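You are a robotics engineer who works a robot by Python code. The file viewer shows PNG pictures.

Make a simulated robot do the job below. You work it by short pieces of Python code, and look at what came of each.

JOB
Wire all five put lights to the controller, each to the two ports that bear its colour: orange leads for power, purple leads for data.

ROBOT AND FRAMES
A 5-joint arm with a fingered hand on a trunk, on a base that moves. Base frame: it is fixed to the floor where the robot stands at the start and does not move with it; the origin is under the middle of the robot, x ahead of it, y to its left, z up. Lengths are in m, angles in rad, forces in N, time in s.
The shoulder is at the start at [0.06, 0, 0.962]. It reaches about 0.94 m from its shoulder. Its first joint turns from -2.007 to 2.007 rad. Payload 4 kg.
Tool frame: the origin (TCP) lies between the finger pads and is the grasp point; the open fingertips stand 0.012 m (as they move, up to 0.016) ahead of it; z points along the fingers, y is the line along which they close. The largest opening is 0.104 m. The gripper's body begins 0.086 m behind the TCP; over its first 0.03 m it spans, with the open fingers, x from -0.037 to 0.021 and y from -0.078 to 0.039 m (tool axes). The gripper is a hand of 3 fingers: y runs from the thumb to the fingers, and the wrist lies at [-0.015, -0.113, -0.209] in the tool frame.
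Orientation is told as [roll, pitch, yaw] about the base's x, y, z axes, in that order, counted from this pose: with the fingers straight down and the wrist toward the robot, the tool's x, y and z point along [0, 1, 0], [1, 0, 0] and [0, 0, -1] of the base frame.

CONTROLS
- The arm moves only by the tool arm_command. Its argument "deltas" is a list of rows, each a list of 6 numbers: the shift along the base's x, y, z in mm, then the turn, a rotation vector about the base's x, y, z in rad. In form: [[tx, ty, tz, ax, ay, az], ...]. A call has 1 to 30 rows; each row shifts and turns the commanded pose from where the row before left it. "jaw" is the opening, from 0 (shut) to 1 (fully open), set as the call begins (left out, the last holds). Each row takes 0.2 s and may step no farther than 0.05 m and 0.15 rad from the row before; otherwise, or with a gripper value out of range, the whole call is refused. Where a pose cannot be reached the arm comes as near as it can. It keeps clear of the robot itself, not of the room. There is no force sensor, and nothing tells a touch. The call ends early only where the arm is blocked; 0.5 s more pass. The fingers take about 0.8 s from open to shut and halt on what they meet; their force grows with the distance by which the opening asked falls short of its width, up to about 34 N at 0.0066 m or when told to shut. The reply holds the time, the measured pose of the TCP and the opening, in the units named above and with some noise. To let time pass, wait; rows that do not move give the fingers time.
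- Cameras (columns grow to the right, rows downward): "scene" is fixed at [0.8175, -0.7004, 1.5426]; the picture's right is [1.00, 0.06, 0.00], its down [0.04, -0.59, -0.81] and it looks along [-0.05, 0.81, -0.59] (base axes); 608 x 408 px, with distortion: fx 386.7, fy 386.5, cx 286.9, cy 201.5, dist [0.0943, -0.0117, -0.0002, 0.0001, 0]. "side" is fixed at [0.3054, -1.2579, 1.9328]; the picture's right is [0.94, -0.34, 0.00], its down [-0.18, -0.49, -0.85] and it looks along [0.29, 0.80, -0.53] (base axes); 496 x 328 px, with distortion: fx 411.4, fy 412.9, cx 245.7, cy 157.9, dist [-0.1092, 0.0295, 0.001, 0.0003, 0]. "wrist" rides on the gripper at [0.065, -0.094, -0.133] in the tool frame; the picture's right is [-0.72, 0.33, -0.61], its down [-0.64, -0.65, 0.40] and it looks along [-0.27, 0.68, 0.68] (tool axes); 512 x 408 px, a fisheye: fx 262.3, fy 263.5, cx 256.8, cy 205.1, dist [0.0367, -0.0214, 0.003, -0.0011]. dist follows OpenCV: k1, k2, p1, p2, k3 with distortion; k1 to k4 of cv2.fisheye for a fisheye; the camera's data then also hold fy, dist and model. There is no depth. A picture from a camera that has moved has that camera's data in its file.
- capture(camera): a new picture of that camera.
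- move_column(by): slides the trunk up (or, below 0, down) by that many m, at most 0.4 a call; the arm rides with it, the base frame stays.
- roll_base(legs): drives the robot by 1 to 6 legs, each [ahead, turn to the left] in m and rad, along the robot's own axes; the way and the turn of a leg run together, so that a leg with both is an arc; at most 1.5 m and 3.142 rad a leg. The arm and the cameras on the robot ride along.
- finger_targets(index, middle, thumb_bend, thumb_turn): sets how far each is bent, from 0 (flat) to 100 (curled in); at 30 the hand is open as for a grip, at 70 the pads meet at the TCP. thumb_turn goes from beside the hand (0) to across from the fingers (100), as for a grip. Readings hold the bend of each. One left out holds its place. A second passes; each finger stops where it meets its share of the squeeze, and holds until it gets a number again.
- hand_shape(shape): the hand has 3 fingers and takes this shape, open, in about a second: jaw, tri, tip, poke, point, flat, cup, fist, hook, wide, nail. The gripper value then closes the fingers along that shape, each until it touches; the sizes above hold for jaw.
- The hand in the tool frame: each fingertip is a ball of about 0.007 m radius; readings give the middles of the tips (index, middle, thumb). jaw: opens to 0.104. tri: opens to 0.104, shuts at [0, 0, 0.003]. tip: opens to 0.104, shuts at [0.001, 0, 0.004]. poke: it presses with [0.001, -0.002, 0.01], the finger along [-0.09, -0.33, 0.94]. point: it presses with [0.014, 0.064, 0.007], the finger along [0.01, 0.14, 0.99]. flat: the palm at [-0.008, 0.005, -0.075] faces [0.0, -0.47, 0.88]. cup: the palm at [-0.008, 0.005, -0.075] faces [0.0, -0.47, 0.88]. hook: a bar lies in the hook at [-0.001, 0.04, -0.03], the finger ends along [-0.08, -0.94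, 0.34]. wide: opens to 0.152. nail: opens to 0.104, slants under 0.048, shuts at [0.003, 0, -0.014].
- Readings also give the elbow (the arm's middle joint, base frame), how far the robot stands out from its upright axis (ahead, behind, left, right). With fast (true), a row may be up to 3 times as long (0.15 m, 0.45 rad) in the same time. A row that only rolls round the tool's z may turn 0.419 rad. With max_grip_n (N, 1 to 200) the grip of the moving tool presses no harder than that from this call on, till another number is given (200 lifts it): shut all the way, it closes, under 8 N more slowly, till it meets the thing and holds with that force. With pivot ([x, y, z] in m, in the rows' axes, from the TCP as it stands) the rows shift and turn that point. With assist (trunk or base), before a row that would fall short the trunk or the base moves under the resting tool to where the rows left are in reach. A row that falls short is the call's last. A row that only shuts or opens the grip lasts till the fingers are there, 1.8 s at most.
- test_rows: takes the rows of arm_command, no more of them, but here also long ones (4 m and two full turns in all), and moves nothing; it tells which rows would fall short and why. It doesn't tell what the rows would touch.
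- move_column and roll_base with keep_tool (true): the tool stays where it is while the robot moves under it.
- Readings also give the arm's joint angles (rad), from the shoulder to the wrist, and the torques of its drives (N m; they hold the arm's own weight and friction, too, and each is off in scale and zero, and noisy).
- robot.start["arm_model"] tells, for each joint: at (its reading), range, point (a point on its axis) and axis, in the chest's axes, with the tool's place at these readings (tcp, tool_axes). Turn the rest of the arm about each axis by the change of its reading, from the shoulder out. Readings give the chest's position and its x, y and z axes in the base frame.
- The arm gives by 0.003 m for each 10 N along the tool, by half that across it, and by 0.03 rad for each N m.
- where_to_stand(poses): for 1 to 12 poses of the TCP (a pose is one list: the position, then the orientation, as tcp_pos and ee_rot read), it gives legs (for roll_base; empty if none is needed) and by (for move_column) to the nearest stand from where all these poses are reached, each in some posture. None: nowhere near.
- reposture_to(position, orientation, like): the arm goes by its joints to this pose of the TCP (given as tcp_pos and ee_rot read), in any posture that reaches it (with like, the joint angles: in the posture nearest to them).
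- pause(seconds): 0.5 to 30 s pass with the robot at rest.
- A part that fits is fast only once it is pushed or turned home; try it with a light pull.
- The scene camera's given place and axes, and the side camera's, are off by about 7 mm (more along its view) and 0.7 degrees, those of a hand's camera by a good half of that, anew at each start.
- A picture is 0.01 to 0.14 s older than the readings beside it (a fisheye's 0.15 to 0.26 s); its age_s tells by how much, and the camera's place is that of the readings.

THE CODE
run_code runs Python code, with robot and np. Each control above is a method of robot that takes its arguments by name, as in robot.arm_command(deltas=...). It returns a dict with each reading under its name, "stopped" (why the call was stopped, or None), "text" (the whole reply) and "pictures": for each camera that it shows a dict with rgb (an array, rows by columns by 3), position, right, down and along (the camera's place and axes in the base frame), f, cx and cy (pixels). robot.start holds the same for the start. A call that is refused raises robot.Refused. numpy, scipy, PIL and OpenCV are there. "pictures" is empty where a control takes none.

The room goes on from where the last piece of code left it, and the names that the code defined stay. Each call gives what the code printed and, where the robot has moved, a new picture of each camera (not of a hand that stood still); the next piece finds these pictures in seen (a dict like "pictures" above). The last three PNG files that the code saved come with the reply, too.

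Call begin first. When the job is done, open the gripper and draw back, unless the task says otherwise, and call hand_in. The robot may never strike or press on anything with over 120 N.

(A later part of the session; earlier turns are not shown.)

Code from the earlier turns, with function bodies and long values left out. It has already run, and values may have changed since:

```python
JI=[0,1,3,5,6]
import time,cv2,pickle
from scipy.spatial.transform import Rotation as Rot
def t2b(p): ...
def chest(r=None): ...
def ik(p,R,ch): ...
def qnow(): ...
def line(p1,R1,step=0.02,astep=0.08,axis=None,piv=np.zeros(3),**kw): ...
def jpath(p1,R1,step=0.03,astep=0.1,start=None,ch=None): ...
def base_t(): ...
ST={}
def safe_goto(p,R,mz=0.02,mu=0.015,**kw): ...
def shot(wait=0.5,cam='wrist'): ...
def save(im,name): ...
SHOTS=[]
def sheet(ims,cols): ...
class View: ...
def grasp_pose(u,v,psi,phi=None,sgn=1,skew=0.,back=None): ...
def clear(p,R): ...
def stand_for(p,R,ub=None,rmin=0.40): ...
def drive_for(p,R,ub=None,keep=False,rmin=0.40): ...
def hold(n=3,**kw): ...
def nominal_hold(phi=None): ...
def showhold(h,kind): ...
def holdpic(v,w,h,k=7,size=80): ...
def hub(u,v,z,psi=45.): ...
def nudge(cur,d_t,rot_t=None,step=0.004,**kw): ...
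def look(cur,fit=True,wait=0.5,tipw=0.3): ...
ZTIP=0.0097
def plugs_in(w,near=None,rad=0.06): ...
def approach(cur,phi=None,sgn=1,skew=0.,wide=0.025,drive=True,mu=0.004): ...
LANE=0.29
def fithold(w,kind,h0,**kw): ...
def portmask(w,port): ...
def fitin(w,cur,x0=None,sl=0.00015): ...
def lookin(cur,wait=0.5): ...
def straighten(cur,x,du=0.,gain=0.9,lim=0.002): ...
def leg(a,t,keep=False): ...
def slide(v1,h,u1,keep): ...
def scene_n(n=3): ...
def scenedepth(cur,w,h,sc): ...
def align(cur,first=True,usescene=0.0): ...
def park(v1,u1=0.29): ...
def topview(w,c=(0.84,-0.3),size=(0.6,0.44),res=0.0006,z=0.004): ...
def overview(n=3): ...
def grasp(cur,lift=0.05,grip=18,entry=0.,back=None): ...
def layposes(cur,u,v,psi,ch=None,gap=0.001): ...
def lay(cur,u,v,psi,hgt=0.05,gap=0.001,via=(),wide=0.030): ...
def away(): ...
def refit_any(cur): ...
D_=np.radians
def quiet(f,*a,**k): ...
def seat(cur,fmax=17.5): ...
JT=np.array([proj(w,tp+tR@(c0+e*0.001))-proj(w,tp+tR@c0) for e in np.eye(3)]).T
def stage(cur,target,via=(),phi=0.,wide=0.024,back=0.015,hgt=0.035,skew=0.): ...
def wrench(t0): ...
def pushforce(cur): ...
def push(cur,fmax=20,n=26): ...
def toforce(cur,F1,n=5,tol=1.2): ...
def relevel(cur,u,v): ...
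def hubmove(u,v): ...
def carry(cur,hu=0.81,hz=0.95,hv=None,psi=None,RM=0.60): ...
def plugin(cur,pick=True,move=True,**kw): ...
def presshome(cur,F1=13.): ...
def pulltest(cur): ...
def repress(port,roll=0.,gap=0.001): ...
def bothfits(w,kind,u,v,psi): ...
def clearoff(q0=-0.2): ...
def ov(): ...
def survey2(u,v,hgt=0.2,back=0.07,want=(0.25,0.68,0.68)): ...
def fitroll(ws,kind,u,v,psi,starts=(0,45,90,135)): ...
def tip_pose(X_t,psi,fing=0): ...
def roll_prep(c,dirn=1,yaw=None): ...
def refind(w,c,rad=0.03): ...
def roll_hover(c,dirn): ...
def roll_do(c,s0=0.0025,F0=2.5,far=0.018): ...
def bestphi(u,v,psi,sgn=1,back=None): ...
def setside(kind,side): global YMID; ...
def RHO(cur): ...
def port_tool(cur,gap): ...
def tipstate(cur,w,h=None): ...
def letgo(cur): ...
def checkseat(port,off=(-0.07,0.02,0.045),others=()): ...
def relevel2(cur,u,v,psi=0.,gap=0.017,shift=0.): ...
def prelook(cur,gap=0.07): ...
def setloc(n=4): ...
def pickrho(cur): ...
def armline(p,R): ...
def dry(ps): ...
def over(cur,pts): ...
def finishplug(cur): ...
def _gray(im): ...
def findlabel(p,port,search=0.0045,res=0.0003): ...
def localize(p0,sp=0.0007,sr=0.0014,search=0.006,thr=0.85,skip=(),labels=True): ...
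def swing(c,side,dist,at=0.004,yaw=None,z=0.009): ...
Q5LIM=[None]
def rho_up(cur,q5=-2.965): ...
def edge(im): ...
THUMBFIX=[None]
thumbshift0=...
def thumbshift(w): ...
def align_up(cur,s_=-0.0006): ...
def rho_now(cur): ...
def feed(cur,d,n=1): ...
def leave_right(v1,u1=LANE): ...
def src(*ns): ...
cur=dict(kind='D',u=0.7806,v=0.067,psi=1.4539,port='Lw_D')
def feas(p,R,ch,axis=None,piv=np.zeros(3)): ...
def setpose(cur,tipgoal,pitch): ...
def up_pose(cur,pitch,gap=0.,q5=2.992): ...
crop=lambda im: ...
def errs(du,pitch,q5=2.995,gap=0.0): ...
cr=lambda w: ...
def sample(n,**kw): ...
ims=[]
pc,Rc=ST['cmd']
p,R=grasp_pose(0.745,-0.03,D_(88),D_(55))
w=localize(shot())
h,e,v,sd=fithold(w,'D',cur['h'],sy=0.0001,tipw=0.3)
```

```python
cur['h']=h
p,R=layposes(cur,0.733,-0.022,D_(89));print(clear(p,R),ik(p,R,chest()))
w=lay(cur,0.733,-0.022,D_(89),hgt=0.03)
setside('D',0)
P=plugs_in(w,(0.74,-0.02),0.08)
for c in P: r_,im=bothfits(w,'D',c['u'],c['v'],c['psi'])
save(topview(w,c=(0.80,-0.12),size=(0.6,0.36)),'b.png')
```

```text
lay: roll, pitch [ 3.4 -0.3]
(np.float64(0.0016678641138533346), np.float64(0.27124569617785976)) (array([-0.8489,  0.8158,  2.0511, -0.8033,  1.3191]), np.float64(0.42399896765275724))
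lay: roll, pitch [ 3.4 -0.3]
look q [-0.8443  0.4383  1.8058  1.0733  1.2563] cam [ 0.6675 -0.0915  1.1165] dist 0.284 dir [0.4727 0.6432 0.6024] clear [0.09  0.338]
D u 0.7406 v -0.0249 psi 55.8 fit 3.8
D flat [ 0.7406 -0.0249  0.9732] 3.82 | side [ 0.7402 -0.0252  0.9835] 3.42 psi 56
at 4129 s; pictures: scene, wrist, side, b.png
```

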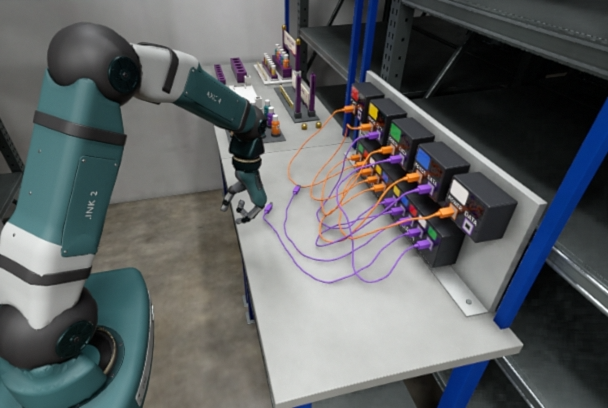

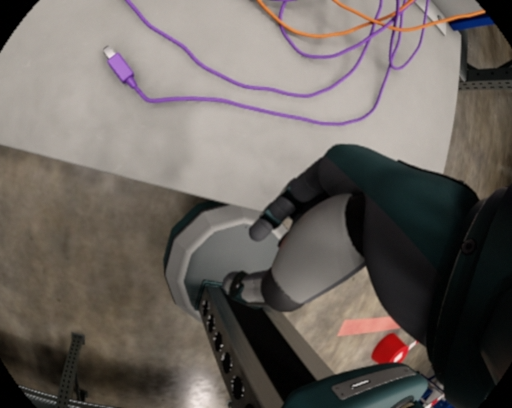

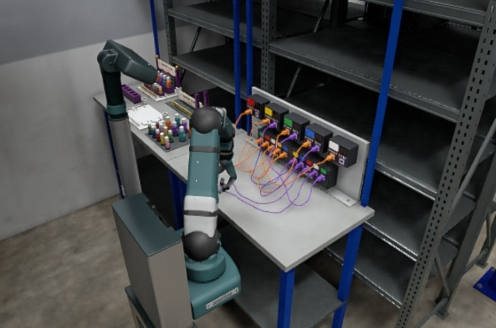

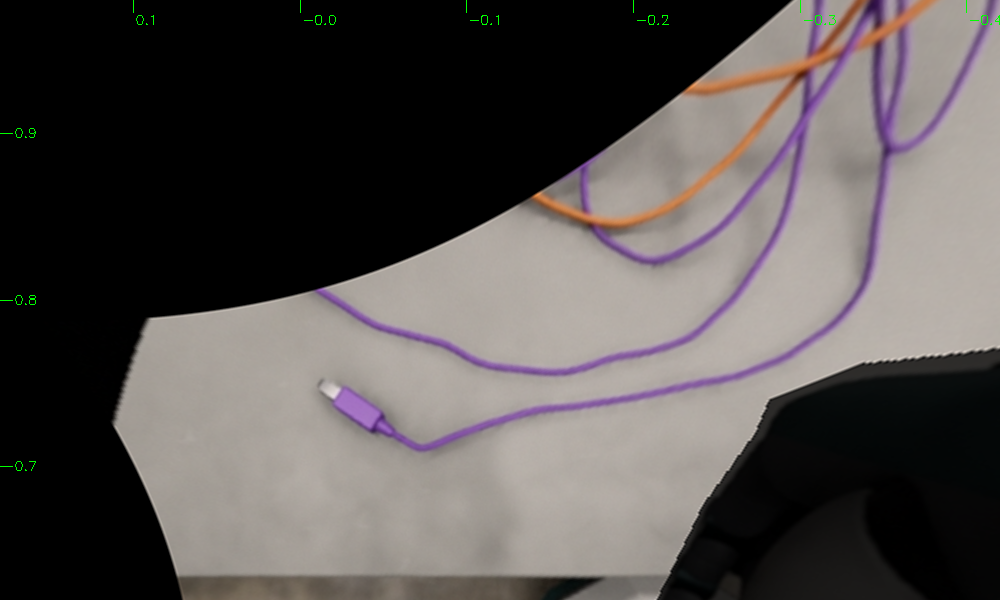

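```python
setside('D',1)
cur=dict(kind='D',u=0.7402,v=-0.0252,psi=0.9835,port='Lw_D')
a=approach(cur,phi=D_(55),wide=0.023)
w=localize(shot());SHOTS.pop()
r_,im=bothfits(w,'D',cur['u'],cur['v'],cur['psi']);setside('D',1)
save(a,'a.png');print(ZTIP,base_t())
```

```text
stand [ 0.1087 -0.2201  0.0859] wanted 0.106 -0.219 az err deg -0.04
hover fit [ 0.7403 -0.0248  0.9706] psi 55.6 e 3.5 moved mm [0.1 0.4]
D flat [ 0.7425 -0.0239  0.9815] 4.07 | side [ 0.7404 -0.0248  0.9695] 3.49 psi 56
0.0097 [ 0.1088 -0.2201  0.0859]
at 4150 s; pictures: scene, wrist, side, a.png
```

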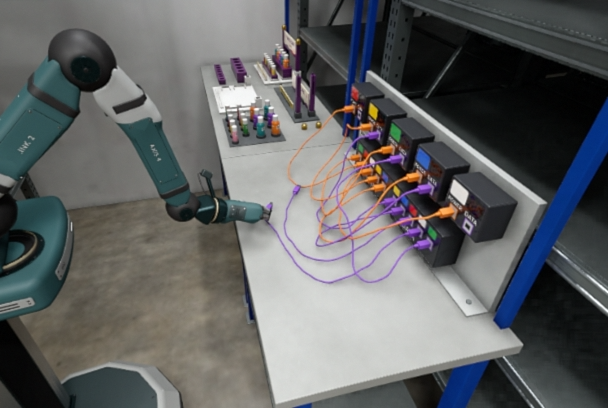

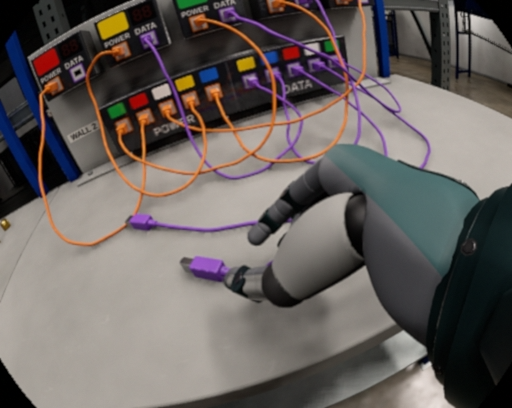

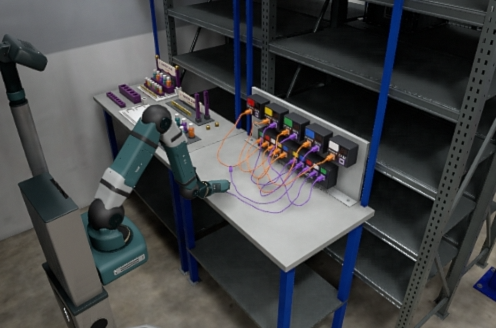

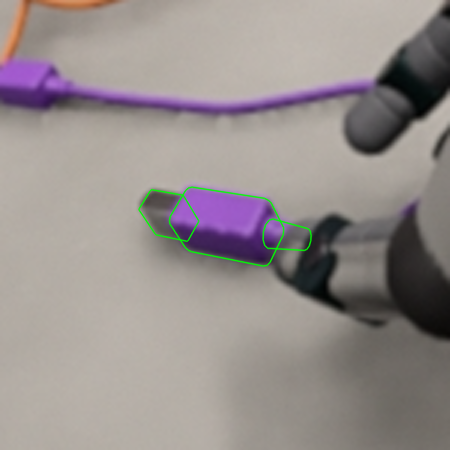

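```python
b=grasp(cur,grip=13,back=0.0175)
w=localize(shot());SHOTS.pop();print(thumbshift0(w),np.linalg.lstsq(JT[:,:2],thumbshift0(w)[0],rcond=None)[0])
save(b,'a.png')
for pt in (-3,0):
    b=up_pose(cur,pt);print(pt,b[2],np.round(b[3],3),round(b[4],3))
```

```text
before closing: off mm [ 1.2 -0.3  4.8] [ 0.4  0.2 -0.9] w 0.0241 tq [-0.73, -14.9, -3.26, -0.34, -0.12]
held width 0.0096 [[0.0008, 0.0114, 0.0038], [-0.0083, -0.0022, -0.0577], [0.0, -0.0145, 0.0029]]
hold shoulder [ 1.03  1.51 -0.05] tip [12.98  1.96 -1.  ] roll,pitch,yaw [-2.7  4.6  2.2] fit 4.2
(array([-1.2212,  4.1983]), np.float64(-0.003017392327375977), 0.9494227170944214) [-0.4223 -3.0174]
-3 79.75 [ 0.335 -0.741] 0.497
0 78.25 [ 0.335 -0.74 ] 0.506
at 4158 s; pictures: scene, wrist, side, a.png
```

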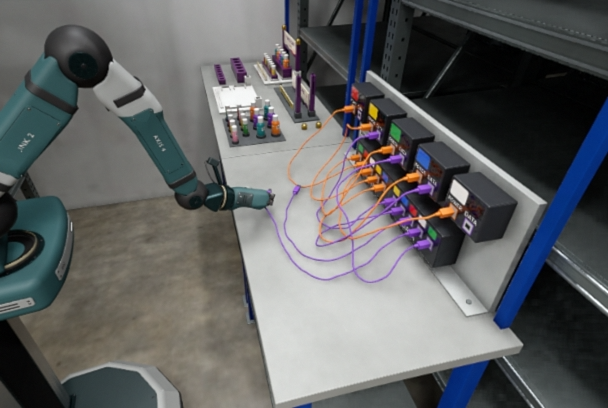

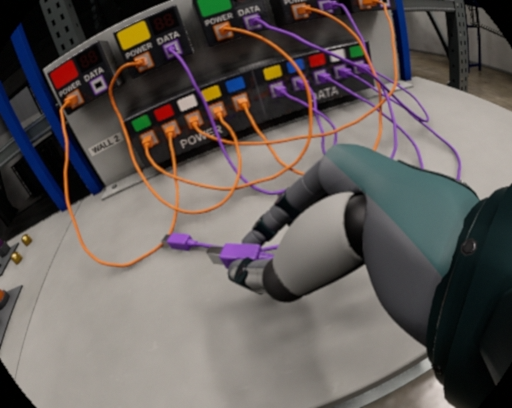

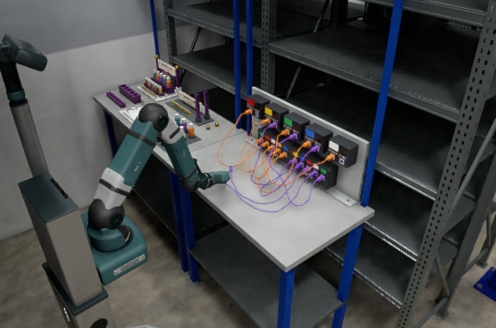

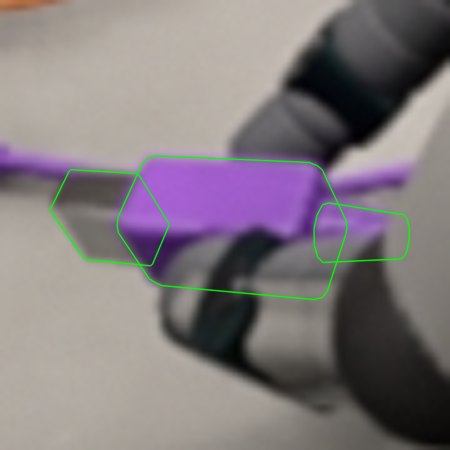

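```python
h_first=cur['h'];TF=(-0.42,-3.02)
def chk(tag=''):
    w=localize(shot());SHOTS.pop();t=thumbshift0(w)
    h,e,v,sd=fithold(w,'D',cur['h'],sy=0.0001,tipw=0.3);print(tag,showhold(h,'D'),'fit %.1f'%e,'thumb',np.linalg.lstsq(JT[:,:2],t[0],rcond=None)[0].round(1),round(t[2],2),ST['r']['fingertips'][0],ST['r']['fingertips'][2])
    return holdpic(v,w,h,k=5,size=90)[:,:450]
hub(0.715,-0.10,1.03,90.);ims=[chk('90')]
leg(0.18,0,True)
hub(0.725,-0.20,1.08,150.);hub(0.735,-0.30,1.07,205.);ims.append(chk('205'))
slide(-0.60,np.pi/2,LANE,True);hubmove(0.72,-0.51);ims.append(chk('right'))
save(np.hstack(ims),'a.png');rho_up(cur,-2.975);print(base_t(),qnow())
```

```text
90 shoulder [ 1.3   0.93 -0.44] tip [13.26  0.71 -1.34] roll,pitch,yaw [-3.2  4.3 -1.1] fit 3.5 thumb [-0.4 -3.5] 0.82 [0.0008, 0.0114, 0.0038] [-0.0005, -0.0138, 0.002]
205 shoulder [1.   2.13 0.25] tip [12.95  2.25 -0.78] roll,pitch,yaw [2.4 4.9 0.6] fit 3.9 thumb [-0.5 -4. ] 0.77 [0.0008, 0.0114, 0.0038] [-0.0001, -0.0145, 0.002]
right shoulder [1.44 1.33 0.32] tip [13.4   1.2  -0.63] roll,pitch,yaw [ 2.7  4.6 -0.6] fit 4.2 thumb [ 0.1 -3.6] 0.83 [0.0008, 0.0114, 0.0038] [0.0007, -0.0133, 0.003]
rho 95.2 stand [ 0.34  -0.899] D 0.564
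[ 0.2815 -0.5973  1.5539] [ 1.428  0.267  1.719  1.154 -1.215]
at 4204 s; pictures: scene, wrist, side, a.png
```

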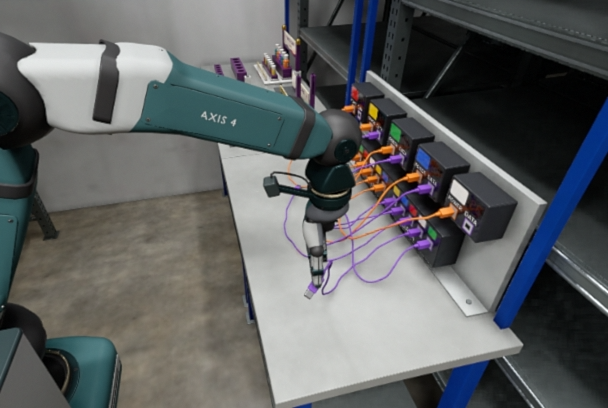

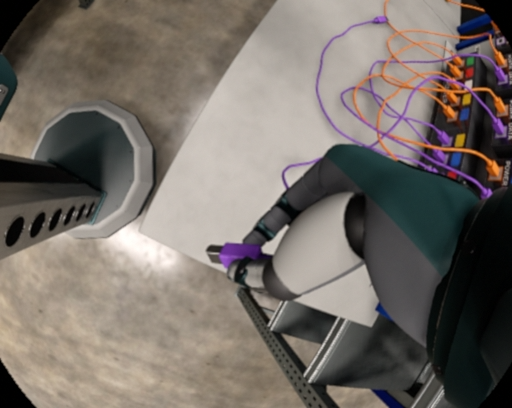

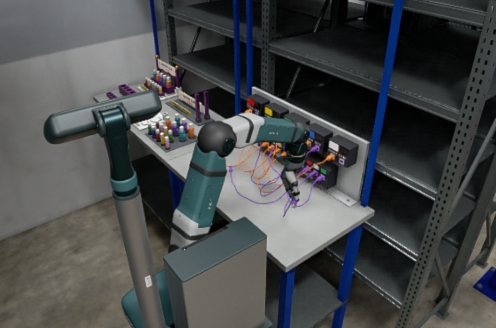

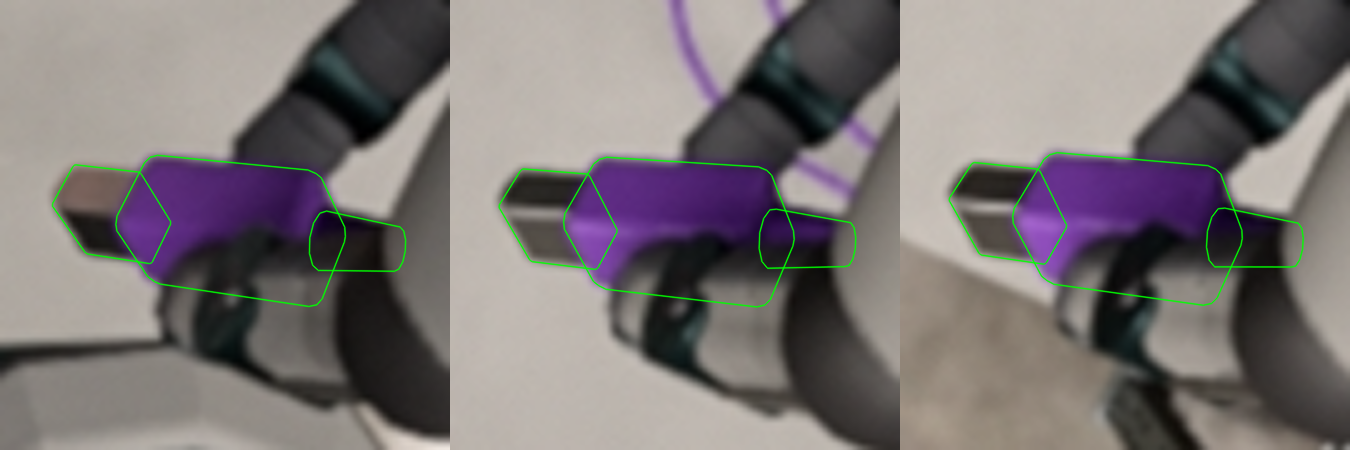

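```python
hn=nominal_hold()
hm=(hn[0]+hn[1]@np.array([1.2,1.3,0.0])*1e-3,hn[1]@Rot.from_euler('xyz',[-0.5,4.6,0.6],degrees=True).as_matrix());print(showhold(hm,'D'))
cur['h']=hm;rho_up(cur,-2.99)
drive_for(*port_tool(cur,0),ub=0.335,keep=True)
Q5LIM[0]=-2.996
p1,R1=feas(*port_tool(cur,0.13),chest())
ps=jpath(p1,R1,0.02,0.07);print(len(ps),np.array([clear(*a) for a in ps]).min(0),ik(p1,R1,chest()))
safe_goto(p1,R1,step=0.015,astep=0.05,mu=0.008)
SHADE[0]=True;THUMBFIX[0]=(-0.3,-3.1)
safe_goto(*feas(*port_tool(cur,0.028),chest()),step=0.012,astep=0.05,mu=0.008)
cur['rho']=np.pi/2;cur['near']=False
for k in range(3): w,h,v,tip,ang=look(cur,tipw=0.4);cur['h']=h;print(showhold(h,'D'),ST['r']['fingertips'])
save(holdpic(v,w,h,k=5,size=90),'a.png');print(qnow())
for pt in (0,2.5,4): print(pt,errs(0,pt,q5=-2.995))
```

```text
shoulder [1.2 1.3 0. ] tip [13.16  1.43 -0.96] roll,pitch,yaw [-0.5  4.6  0.6]
rho 97.8 stand [ 0.34  -0.886] D 0.553
stand [ 0.3332 -0.8858  0.0039] wanted 0.335 -0.889 az err deg -0.12
36 [0.1463 0.1503] (array([-0.7684,  0.4677,  1.9196, -0.2395, -2.9288]), np.float64(0.4595006534057006))
tip [-25.97  -2.35   2.72] ang [11.3 -1.5 -1. ] | by hand [-26.    -1.75   1.85] | fit 4.0 n4 lag [ 2.  -2.2  1.9] tq [-0.35, -19.73, -7.85, -0.94, -0.08] w 0.0088
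shoulder [1.24 1.86 0.13] tip [13.21  2.38 -0.51] roll,pitch,yaw [2.5 3.1 2.5] [[0.0008, 0.0114, 0.0038], [-0.0083, -0.0022, -0.0577], [0.0007, -0.0129, 0.0029]]
tip [-25.68  -2.92   2.01] ang [13.2  0.  -1.7] | by hand [-26.03  -2.32   2.82] | fit 4.3 n4 lag [ 2.  -2.1  2. ] tq [-0.42, -19.5, -7.93, -0.92, -0.04] w 0.0086
shoulder [1.63 1.46 0.63] tip [13.62  1.68  0.18] roll,pitch,yaw [4.4 2.1 1. ] [[0.0008, 0.0114, 0.0038], [-0.0083, -0.0022, -0.0577], [0.0005, -0.0123, 0.0032]]
tip [-25.61  -2.82   1.93] ang [13.6  0.1 -1.6] | by hand [-25.66  -2.9    1.97] | fit 4.4 n4 lag [ 2.  -2.1  1.9] tq [-0.4, -19.44, -7.98, -0.91, -0.06] w 0.0086
shoulder [1.67 1.44 0.59] tip [13.66  1.63  0.11] roll,pitch,yaw [4.8 2.3 0.9] [[0.0008, 0.0114, 0.0038], [-0.0083, -0.0022, -0.0577], [0.0005, -0.0123, 0.0032]]
[-0.668  0.651  1.602 -0.117 -2.978]
0 (array([12.7,  0. , -2.2]), array([0.145, 0.022]))
2.5 (array([10.6,  2.5, -2.2]), array([0.151, 0.021]))
4 (array([ 9.3,  4. , -2.3]), array([0.154, 0.02 ]))
at 4240 s; pictures: scene, wrist, side, a.png
```

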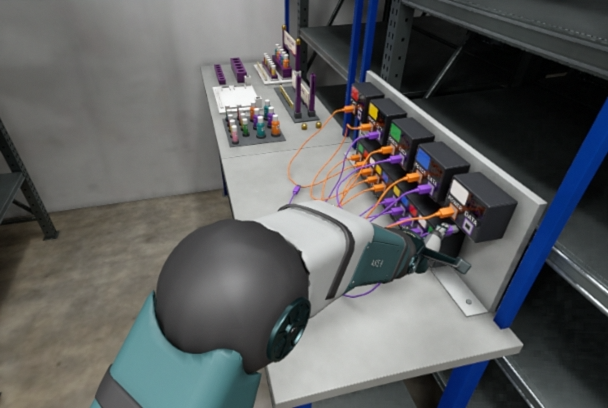

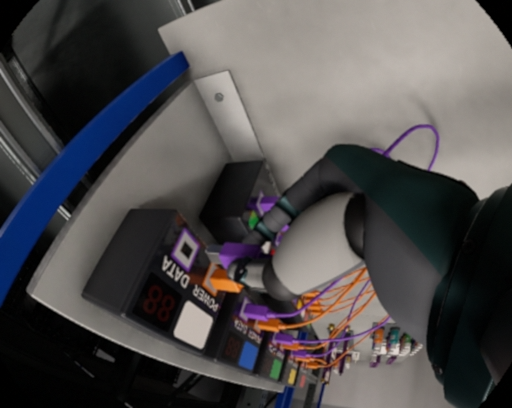

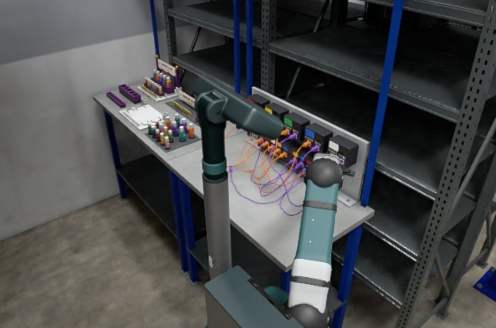

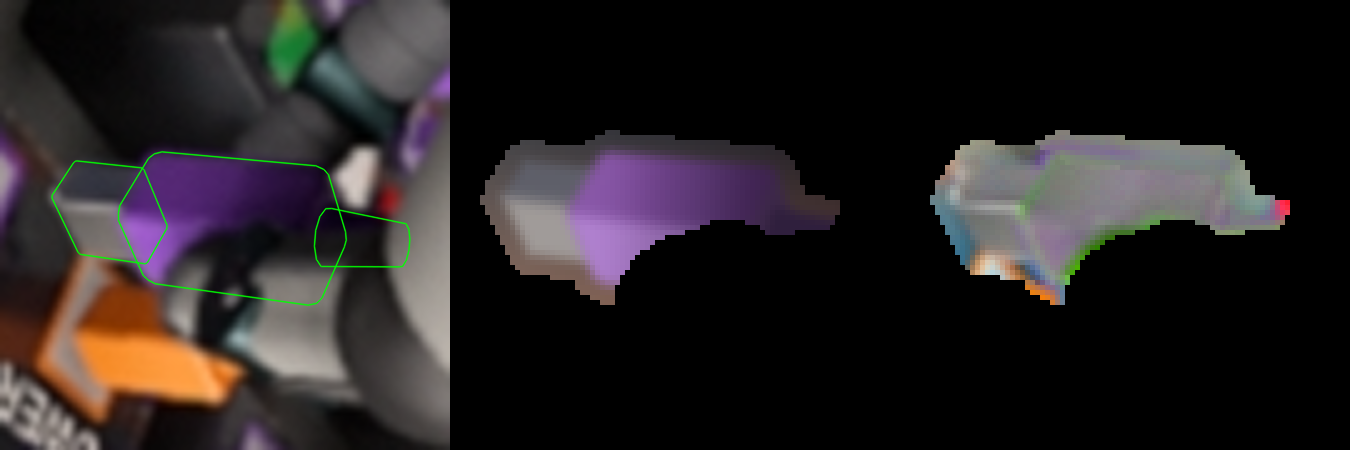

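```python
ims=[]
for k in range(4):
    hold(1);w,h,v,tip,ang=look(cur,tipw=0.4);print('   ',showhold(h,'D'),ST['r']['fingertips'][0],ST['r']['fingertips'][2]);ims.append(cr(w))
save(sheet(ims,4),'a.png')
```

```text
tip [-25.61  -2.71   1.91] ang [13.7  0.2 -1.3] | by hand [-25.64  -2.83   1.95] | fit 4.4 n4 lag [ 2.  -2.1  2. ] tq [-0.31, -19.43, -7.98, -0.91, -0.06] w 0.0086
    shoulder [1.7  1.4  0.52] tip [13.68  1.57 -0.02] roll,pitch,yaw [4.9 2.5 0.8] [0.0008, 0.0114, 0.0038] [0.0005, -0.0123, 0.0032]
tip [-25.61  -2.76   1.95] ang [13.7  0.1 -1.4] | by hand [-25.62  -2.83   1.96] | fit 4.3 n4 lag [ 2.  -2.1  2. ] tq [-0.3, -19.55, -7.96, -0.92, -0.06] w 0.0086
    shoulder [1.68 1.43 0.55] tip [13.67  1.61  0.03] roll,pitch,yaw [4.9 2.5 0.9] [0.0008, 0.0114, 0.0038] [0.0005, -0.0123, 0.0032]
tip [-25.63  -2.81   1.98] ang [13.7  0.1 -1.5] | by hand [-25.62  -2.85   1.97] | fit 4.3 n4 lag [ 2.  -2.1  2. ] tq [-0.42, -19.34, -8.0, -0.92, -0.06] w 0.0086
    shoulder [1.67 1.44 0.57] tip [13.66  1.64  0.07] roll,pitch,yaw [4.9 2.4 0.9] [0.0008, 0.0114, 0.0038] [0.0005, -0.0123, 0.0032]
tip [-25.62  -2.76   1.96] ang [13.7  0.1 -1.4] | by hand [-25.62  -2.82   1.96] | fit 4.3 n4 lag [ 2.  -2.1  2. ] tq [-0.35, -19.44, -7.96, -0.92, -0.04] w 0.0086
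    shoulder [1.67 1.43 0.55] tip [13.66  1.62  0.04] roll,pitch,yaw [4.9 2.4 0.9] [0.0008, 0.0114, 0.0038] [0.0005, -0.0123, 0.0032]
at 4243 s; pictures: scene, wrist, side, a.png
```

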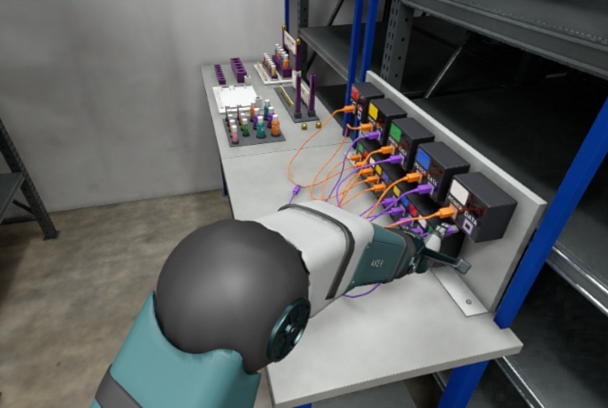

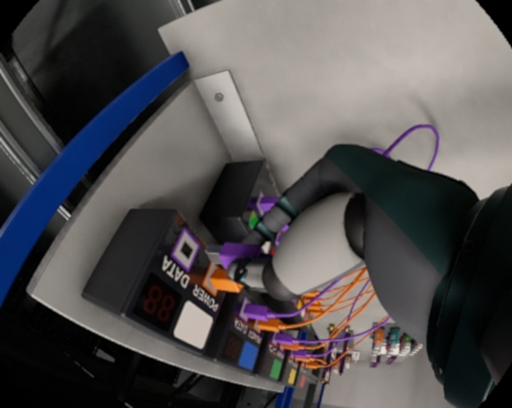

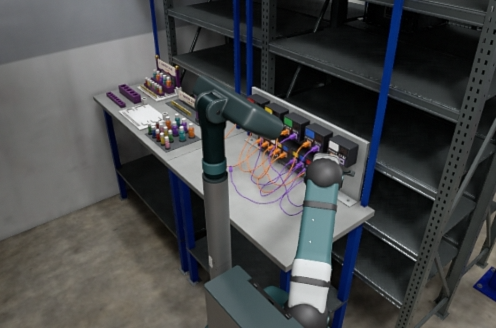

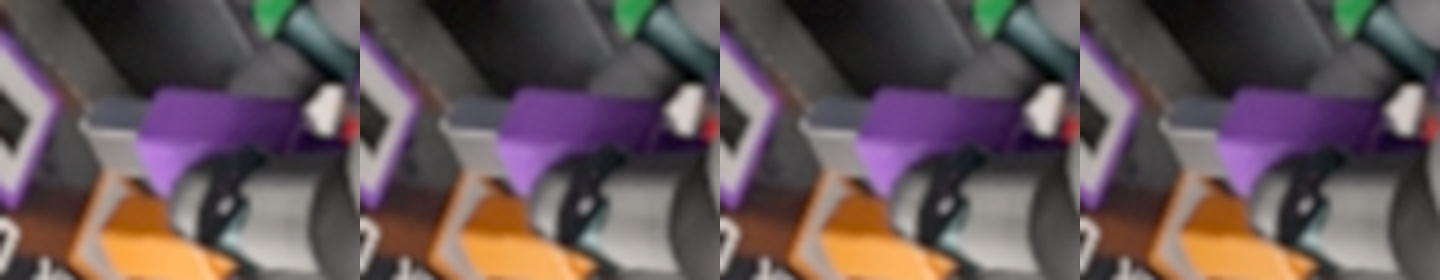

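```python
THUMBFIX[0]=(0.6,-2.5)
for k in range(2): w,h,v,tip,ang=look(cur,tipw=0.4);cur['h']=h
setpose(cur,[-0.014,0,0],3.0)
for k in range(2): w,h,v,tip,ang=look(cur,tipw=0.4);cur['h']=h;print(showhold(h,'D'),ST['r']['fingertips'][0],ST['r']['fingertips'][2])
a=holdpic(v,w,h,k=5,size=90)
setpose(cur,[-0.007,0,0],3.0)
cur['near']=True;goal=np.array([-0.003,0,0])
w,_,v,tip,ang=look(cur,fit=False)
for i in range(4):
    nudge(cur,(goal-tip)*([0.9,0.9,0.9] if i==0 else [0.6,0.6,0.6]))
    w,_,v,tip,ang=look(cur,fit=False)
    if np.abs((tip-goal)[1:]).max()<0.0004: break
cur.pop('x',None);cur['tip']=tip
b=cv2.resize((255*(w['rgb'][215:290,180:270]/255.)**0.7).astype(np.uint8),None,fx=6,fy=6,interpolation=cv2.INTER_CUBIC)
save(np.hstack([a,b]),'a.png');print(qnow())
```

```text
tip [-25.4   -2.27   2.16] ang [13.4 -1.1 -1.8] | by hand [-25.64  -2.85   1.96] | fit 3.8 n4 lag [ 2.  -2.2  2. ] tq [-0.38, -19.52, -7.97, -0.92, -0.07] w 0.0087
tip [-25.39  -2.15   2.13] ang [13.3 -1.  -1.7] | by hand [-25.41  -2.26   2.17] | fit 3.8 n4 lag [ 2.  -2.1  2. ] tq [-0.27, -19.52, -8.01, -0.91, -0.04] w 0.0087
tip [-12.71   0.64   0.7 ] ang [ 8.5  1.4 -1.5] | by hand [-13.02   0.07  -0.34] | fit 4.2 n4 lag [ 3.  -2.1  1.7] tq [-0.66, -20.6, -7.94, -0.94, 0.0] w 0.0081
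shoulder [ 2.09  1.9  -0.74] tip [14.05  2.72 -1.28] roll,pitch,yaw [4.5 2.6 3.9] [0.0011, 0.0109, 0.0052] [-0.0003, -0.0136, 0.0034]
tip [-13.72   0.7    0.8 ] ang [ 8.4  1.1 -1.9] | by hand [-13.72   0.89   0.64] | fit 4.1 n5 lag [ 2.  -1.9  1.7] tq [-0.31, -20.03, -8.2, -0.85, -0.05] w 0.0081
shoulder [ 2.09  2.   -0.67] tip [14.05  2.89 -1.1 ] roll,pitch,yaw [4.4 2.1 4.2] [0.0011, 0.0109, 0.0052] [-0.0003, -0.0136, 0.0034]
tip [-6.85  0.88 -0.53] ang [ 6.8  3.  -2.4] | by hand [-6.85  0.88 -0.53] | fit 0.0 n2 lag [ 2.1 -1.   1.1] tq [-0.41, -20.6, -8.14, -0.88, -0.04] w 0.0082
tip [-2.92  0.2  -0.25] ang [ 6.8  2.9 -2.5] | by hand [-2.92  0.2  -0.25] | fit 0.0 n4 lag [ 2.6 -0.9  0.9] tq [-0.45, -20.46, -8.28, -0.82, -0.04] w 0.0082
[-0.651  0.698  1.415  0.175 -2.997]
at 4249 s; pictures: scene, wrist, side, a.png
```

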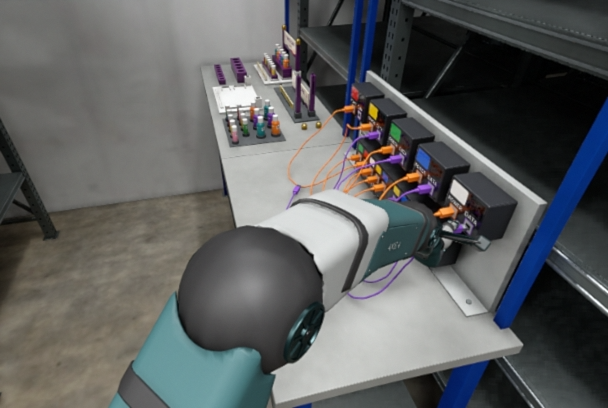

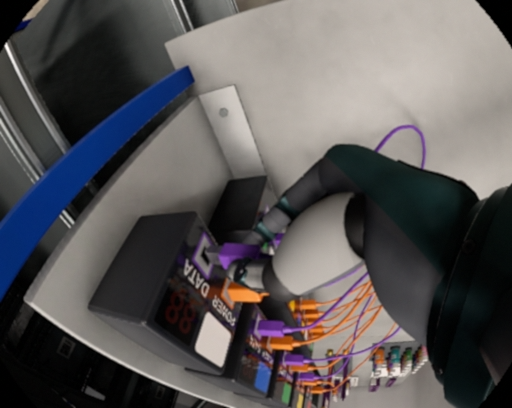

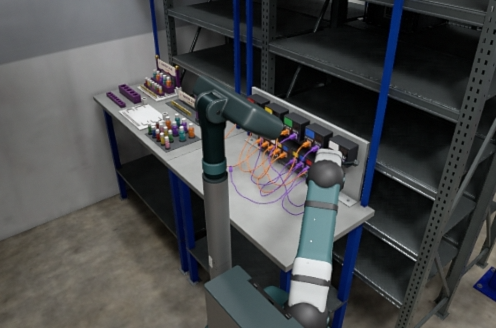

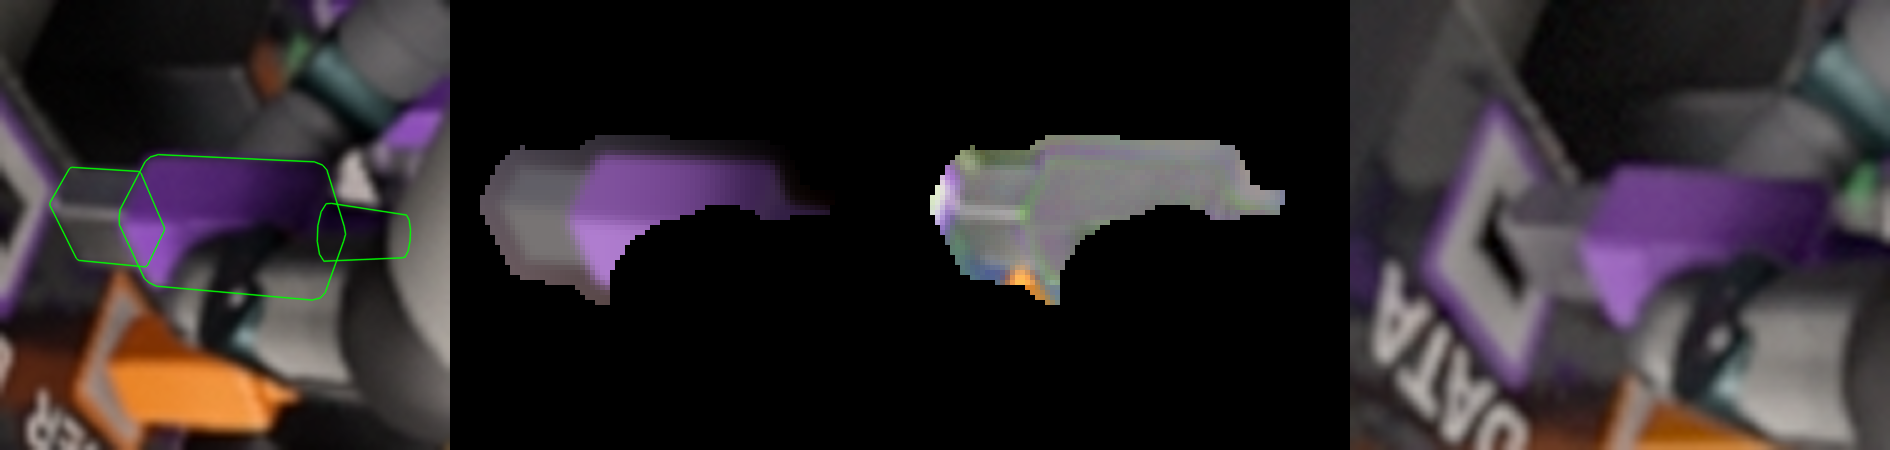

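```python
for k in range(2): w,h,v,tip,ang=look(cur,tipw=0.1);print(showhold(h,'D'))
a=holdpic(v,w,cur['h'],k=5,size=90)[:,:450];save(a,'b.png')
cur['t0']=np.array(ST['r']['joint torques'])[JI];pics=[]
if np.abs(tip[1:]).max()<0.0011:
    w=feed(cur,[0.0008,0,0],8)
    save(sheet(pics,4),'a.png');print(ST['r']['fingertips'],ST['r']['gripper_width'])
```

```text
tip [-2.76 -1.01 -0.92] ang [ 7.2  3.9 -4.2] | by hand [-2.96  0.22 -0.34] | fit 2.7 n4 lag [ 2.5 -0.9  0.8] tq [-0.37, -20.47, -8.32, -0.81, -0.05] w 0.0082
shoulder [2.43 1.72 0.21] tip [14.41  2.41  0.13] roll,pitch,yaw [4.9 0.4 3.3]
tip [-2.76 -1.   -0.96] ang [ 7.2  4.  -4.1] | by hand [-2.97  0.21 -0.34] | fit 2.7 n4 lag [ 2.5 -0.9  0.8] tq [-0.37, -20.44, -8.31, -0.8, -0.04] w 0.0082
shoulder [2.45 1.69 0.2 ] tip [14.43  2.36  0.11] roll,pitch,yaw [4.8 0.4 3.2]
by hand [-2.5  -0.15  0.58] F [-0.  -0.   0.1]
by hand [-1.22  0.26  0.14] F [-0.2 -0.2  0.2]
by hand [-1.15  0.42 -0.08] F [-0.2 -0.1  0.2]
by hand [ 0.37  0.44 -0.3 ] F [-0.5 -0.3  0.4]
by hand [0.79 0.56 0.15] F [-0.1 -0.  -0.4]
by hand [1.13 0.07 0.19] F [ 1.2  0.  -0.3]
by hand [ 2.15  1.44 -0.27] F [ 1.8 -0.1  0.6]
by hand [ 2.97  1.15 -0.06] F [ 1.8 -0.  -0.2]
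[[0.0014, 0.0103, 0.0043], [-0.0079, -0.0012, -0.0588], [0.0001, -0.0127, 0.0017]] 0.0102
at 4259 s; pictures: scene, wrist, side, b.png, a.png
```

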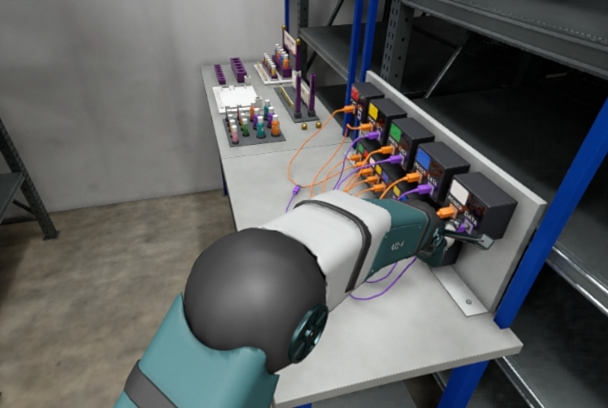

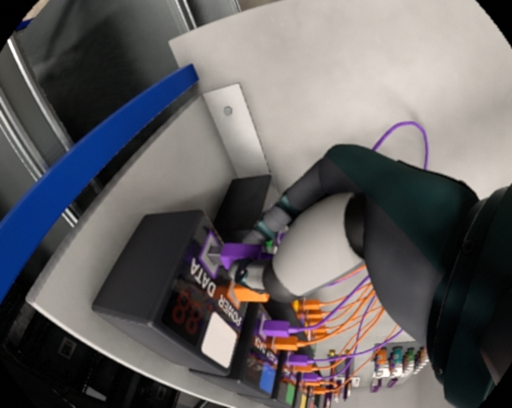

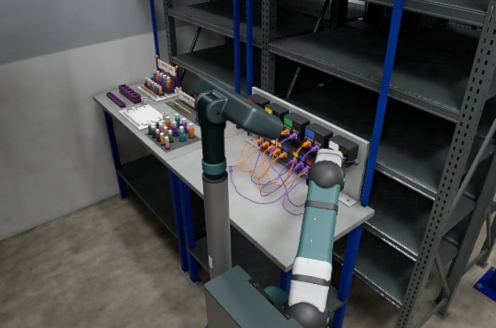

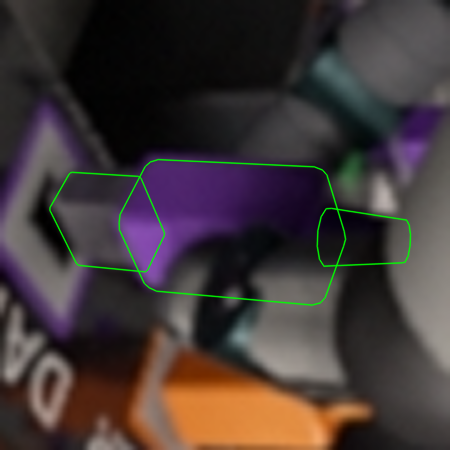

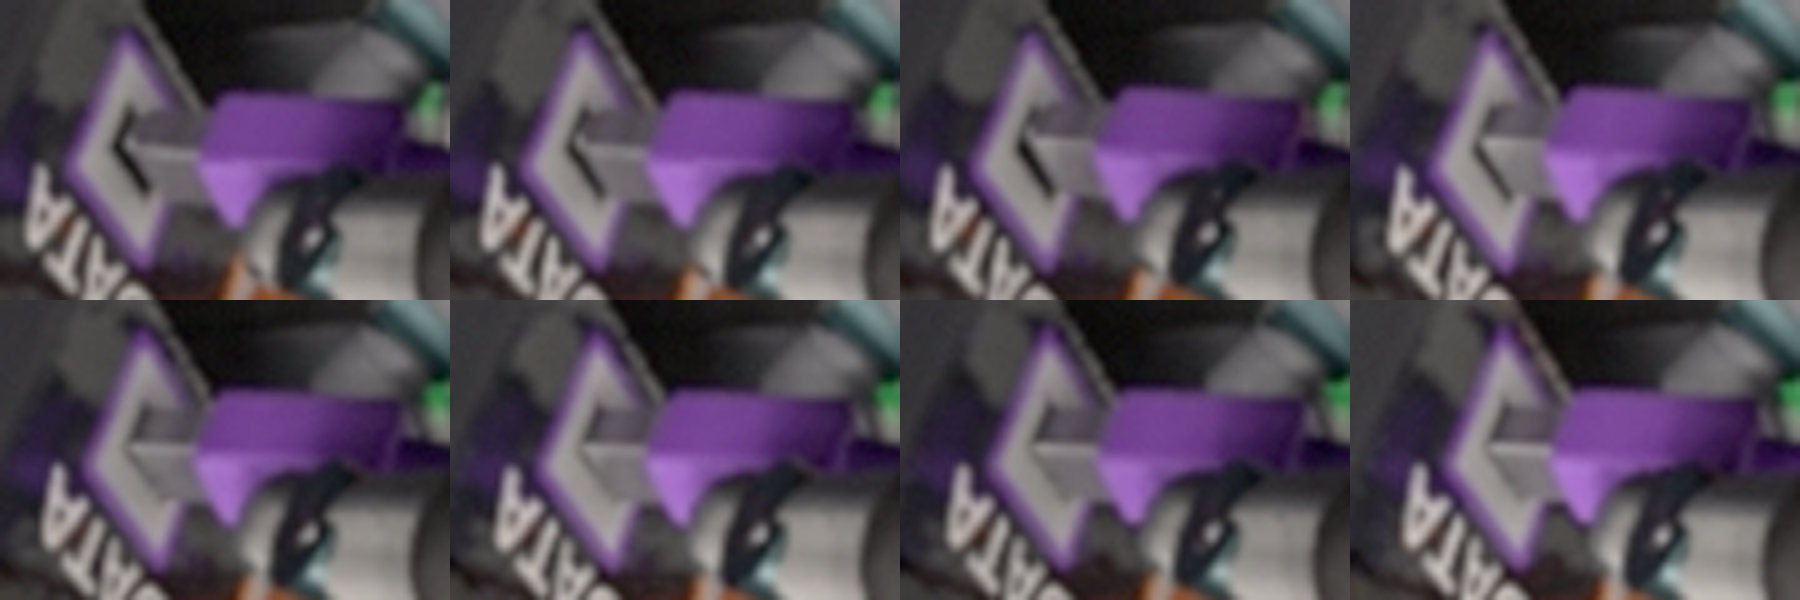

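```python
w,x,v=lookin(cur)
pics,t=quiet(push,cur,18,18)
print('\n'.join(l[:62]+' '+l[l.index('hold'):] if 'hold' in l else l for l in t.strip().split('\n')))
save(sheet(pics[-8:],4),'a.png')
```

```text
depth 2.05 off [-0. -0.] ang [ 6.6  2.4 -4.4] F 1.5 fit 2.0 | ymid-thumb 2.04 thumb -2.50 | hold shoulder [1.28 1.85 0.37] tip [13.25  2.8   0.27] roll,pitch,yaw [4.3 0.5 4.5] w 0.0102
depth 2.24 off [-0. -0.] ang [ 6.4  1.7 -5.2] F 1.5 fit 2.1 |  hold shoulder [1.47 1.77 0.25] tip [13.42  2.85  0.31] roll,pitch,yaw [ 4.2 -0.3  5.2] w 0.0102
depth 3.20 off [-0.01 -0.01] ang [ 5.6  1.  -3.7] F 2.5 fit 2. hold shoulder [ 2.25  1.69 -1.18] tip [14.19  2.93 -1.42] roll,pitch,yaw [3.4 1.2 5.9] w 0.0091
depth 3.32 off [-0.01 -0.01] ang [ 4.5 -0.2 -2.2] F 1.4 fit 2. hold shoulder [ 1.98  1.56 -2.26] tip [13.87  3.05 -2.83] roll,pitch,yaw [2.4 2.7 7.1] w 0.008
depth 3.87 off [-0.01 -0.01] ang [ 3.8 -0.8 -1.4] F 3.7 fit 2. hold shoulder [ 1.54  1.33 -3.3 ] tip [13.4   2.97 -4.09] roll,pitch,yaw [1.7 3.8 7.9] w 0.0083
depth 4.17 off [-0. -0.] ang [ 3.1 -0.5 -2. ] F 3.9 fit 2.0 |  hold shoulder [ 0.65  2.09 -2.14] tip [12.53  3.69 -2.8 ] roll,pitch,yaw [1.  3.1 7.6] w 0.0084
depth 6.26 off [-0. -0.] ang [ 2.6 -0.7 -1.2] F 2.7 fit 2.1 |  hold shoulder [ 1.11  1.74 -2.61] tip [12.97  3.36 -3.45] roll,pitch,yaw [0.5 4.  7.8] w 0.0089
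depth 6.63 off [-0. -0.] ang [ 2.7 -1.1 -0.7] F 4.6 fit 2.2 |  hold shoulder [ 0.76  2.03 -2.52] tip [12.61  3.73 -3.46] roll,pitch,yaw [0.7 4.5 8.1] w 0.0091
depth 6.96 off [-0. -0.] ang [ 2.6 -0.8  0. ] F 5.9 fit 2.3 |  hold shoulder [ 0.47  2.1  -2.64] tip [12.3   3.7  -3.81] roll,pitch,yaw [0.3 5.6 7.7] w 0.0091
depth 7.11 off [-0. -0.] ang [ 2.5 -0.5  0.7] F 7.8 fit 2.4 |  hold shoulder [ 0.06  1.89 -2.87] tip [11.89  3.45 -4.16] roll,pitch,yaw [0.2 6.2 7.5] w 0.0092
depth 7.43 off [0.   0.01] ang [2.2 0.5 1.9] F 9.4 fit 2.7 | y hold shoulder [-1.18  2.48 -2.17] tip [10.64  3.82 -3.73] roll,pitch,yaw [-0.2  7.5  6.5] w 0.009
depth 7.58 off [0. 0.] ang [1.8 1.1 3. ] F 10.7 fit 2.7 | ymid hold shoulder [-1.25  2.01 -2.77] tip [10.55  3.21 -4.54] roll,pitch,yaw [-0.6  8.5  5.8] w 0.009
depth 10.19 off [0.01 0.01] ang [1.1 2.5 2.5] F 8.4 fit 2.5 |  hold shoulder [-1.44  1.87 -2.28] tip [10.4   2.78 -3.97] roll,pitch,yaw [-1.5  8.1  4.4] w 0.009
depth 11.16 off [0.01 0.01] ang [0.2 2.3 1.7] F 8.6 fit 2.6 |  hold shoulder [-1.77  2.17 -1.74] tip [10.09  3.12 -3.25] roll,pitch,yaw [-2.3  7.2  4.6] w 0.0089
depth 11.12 off [0.01 0.01] ang [-0.1  2.2  1. ] F 11.5 fit 2. hold shoulder [-2.3   2.2  -1.63] tip [ 9.58  3.21 -3.04] roll,pitch,yaw [-2.6  6.7  4.9] w 0.009
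push ends: ok True force [11.5  0.5  0.1] [[0.0017, 0.0091, 0.0043], [-0.0079, -0.0012, -0.0588], [-0.0029, -0.0121, 0.0019]]
at 4273 s; pictures: scene, wrist, side, a.png
```

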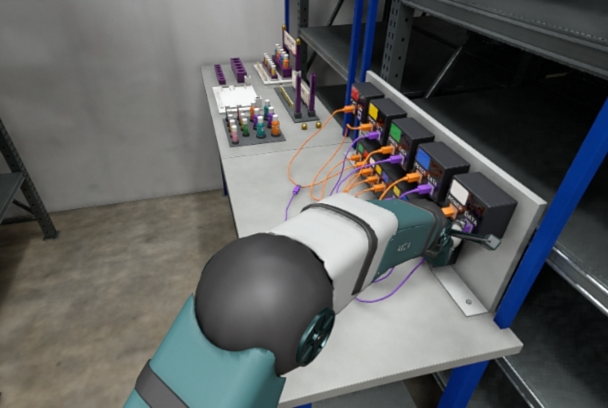

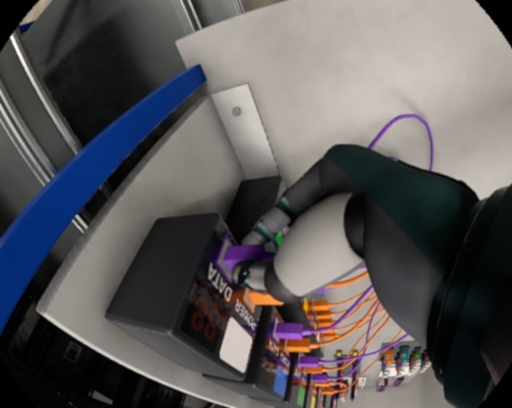

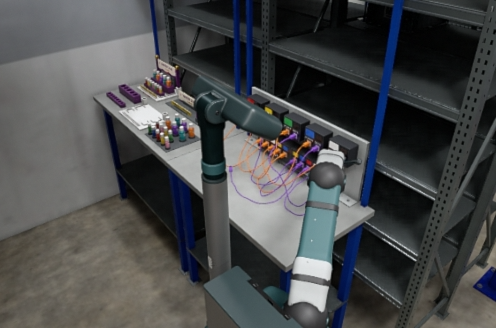

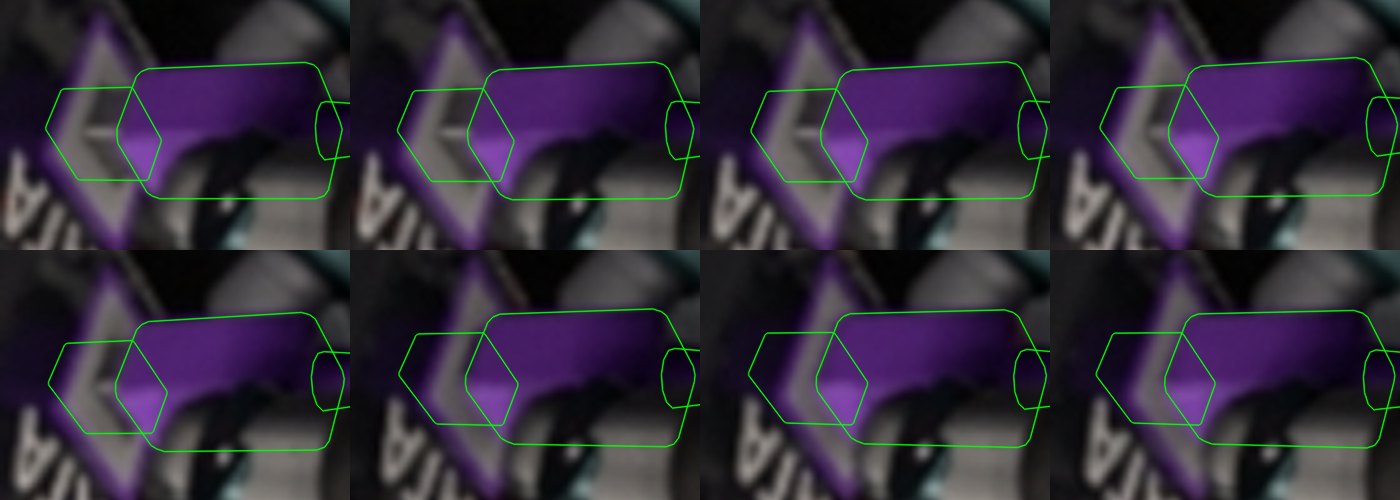

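```python
F=toforce(cur,0.5,n=5,tol=1.0)
for i in range(6):
    if F<-2.2: break
    nudge(cur,[-0.001,0,0]);F=pushforce(cur)
w,x,v=lookin(cur);w,x,v=lookin(cur);ims=[holdpic(v,w,cur['h'],k=5,size=90)[100:350,:350]]
print('pull',F,ST['r']['fingertips'])
if x[0]>0.0100:
    d=presshome(cur,12.);print('home',d)
    w,x,v=lookin(cur);ims.append(holdpic(v,w,cur['h'],k=5,size=90)[100:350,:350])
save(np.hstack(ims),'a.png');print(ST['r']['fingertips'])
```

```text
depth 11.46 off [0.02 0.02] ang [-1.   2.3  0.3] F -1.9 fit 2.5 | ymid-thumb 0.52 thumb -2.50 | hold shoulder [-0.47  2.98 -1.44] tip [11.42  4.   -2.65] roll,pitch,yaw [-3.6  5.8  4.9] w 0.0082
depth 11.52 off [0.01 0.02] ang [-1.5  2.  -0. ] F -2.0 fit 2.6 | ymid-thumb 0.52 thumb -2.50 | hold shoulder [-0.28  3.04 -1.52] tip [11.61  4.11 -2.69] roll,pitch,yaw [-4.   5.6  5.2] w 0.0082
pull -2.517798202519596 [[0.0017, 0.0091, 0.0043], [-0.0079, -0.0012, -0.0588], [-0.0013, -0.0137, 0.0028]]
depth 11.37 off [0.01 0.01] ang [-1.6  1.7 -0.3] F 11.3 fit 2.6 | ymid-thumb 1.42 thumb -2.50 | hold shoulder [-2.7   2.   -1.45] tip [ 9.19  3.15 -2.59] roll,pitch,yaw [-4.   5.5  5.5] w 0.0091
home 0.011372654038217238
depth 11.47 off [0.01 0.01] ang [-1.4  1.2 -0.1] F 2.1 fit 2.6 | ymid-thumb 1.53 thumb -2.50 | hold shoulder [-1.56  2.08 -1.94] tip [10.32  3.32 -3.1 ] roll,pitch,yaw [-3.8  5.5  5.9] w 0.0091
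[[0.0017, 0.0091, 0.0043], [-0.0079, -0.0012, -0.0588], [-0.0021, -0.0136, 0.0021]]
at 4281 s; pictures: scene, wrist, side, a.png
```

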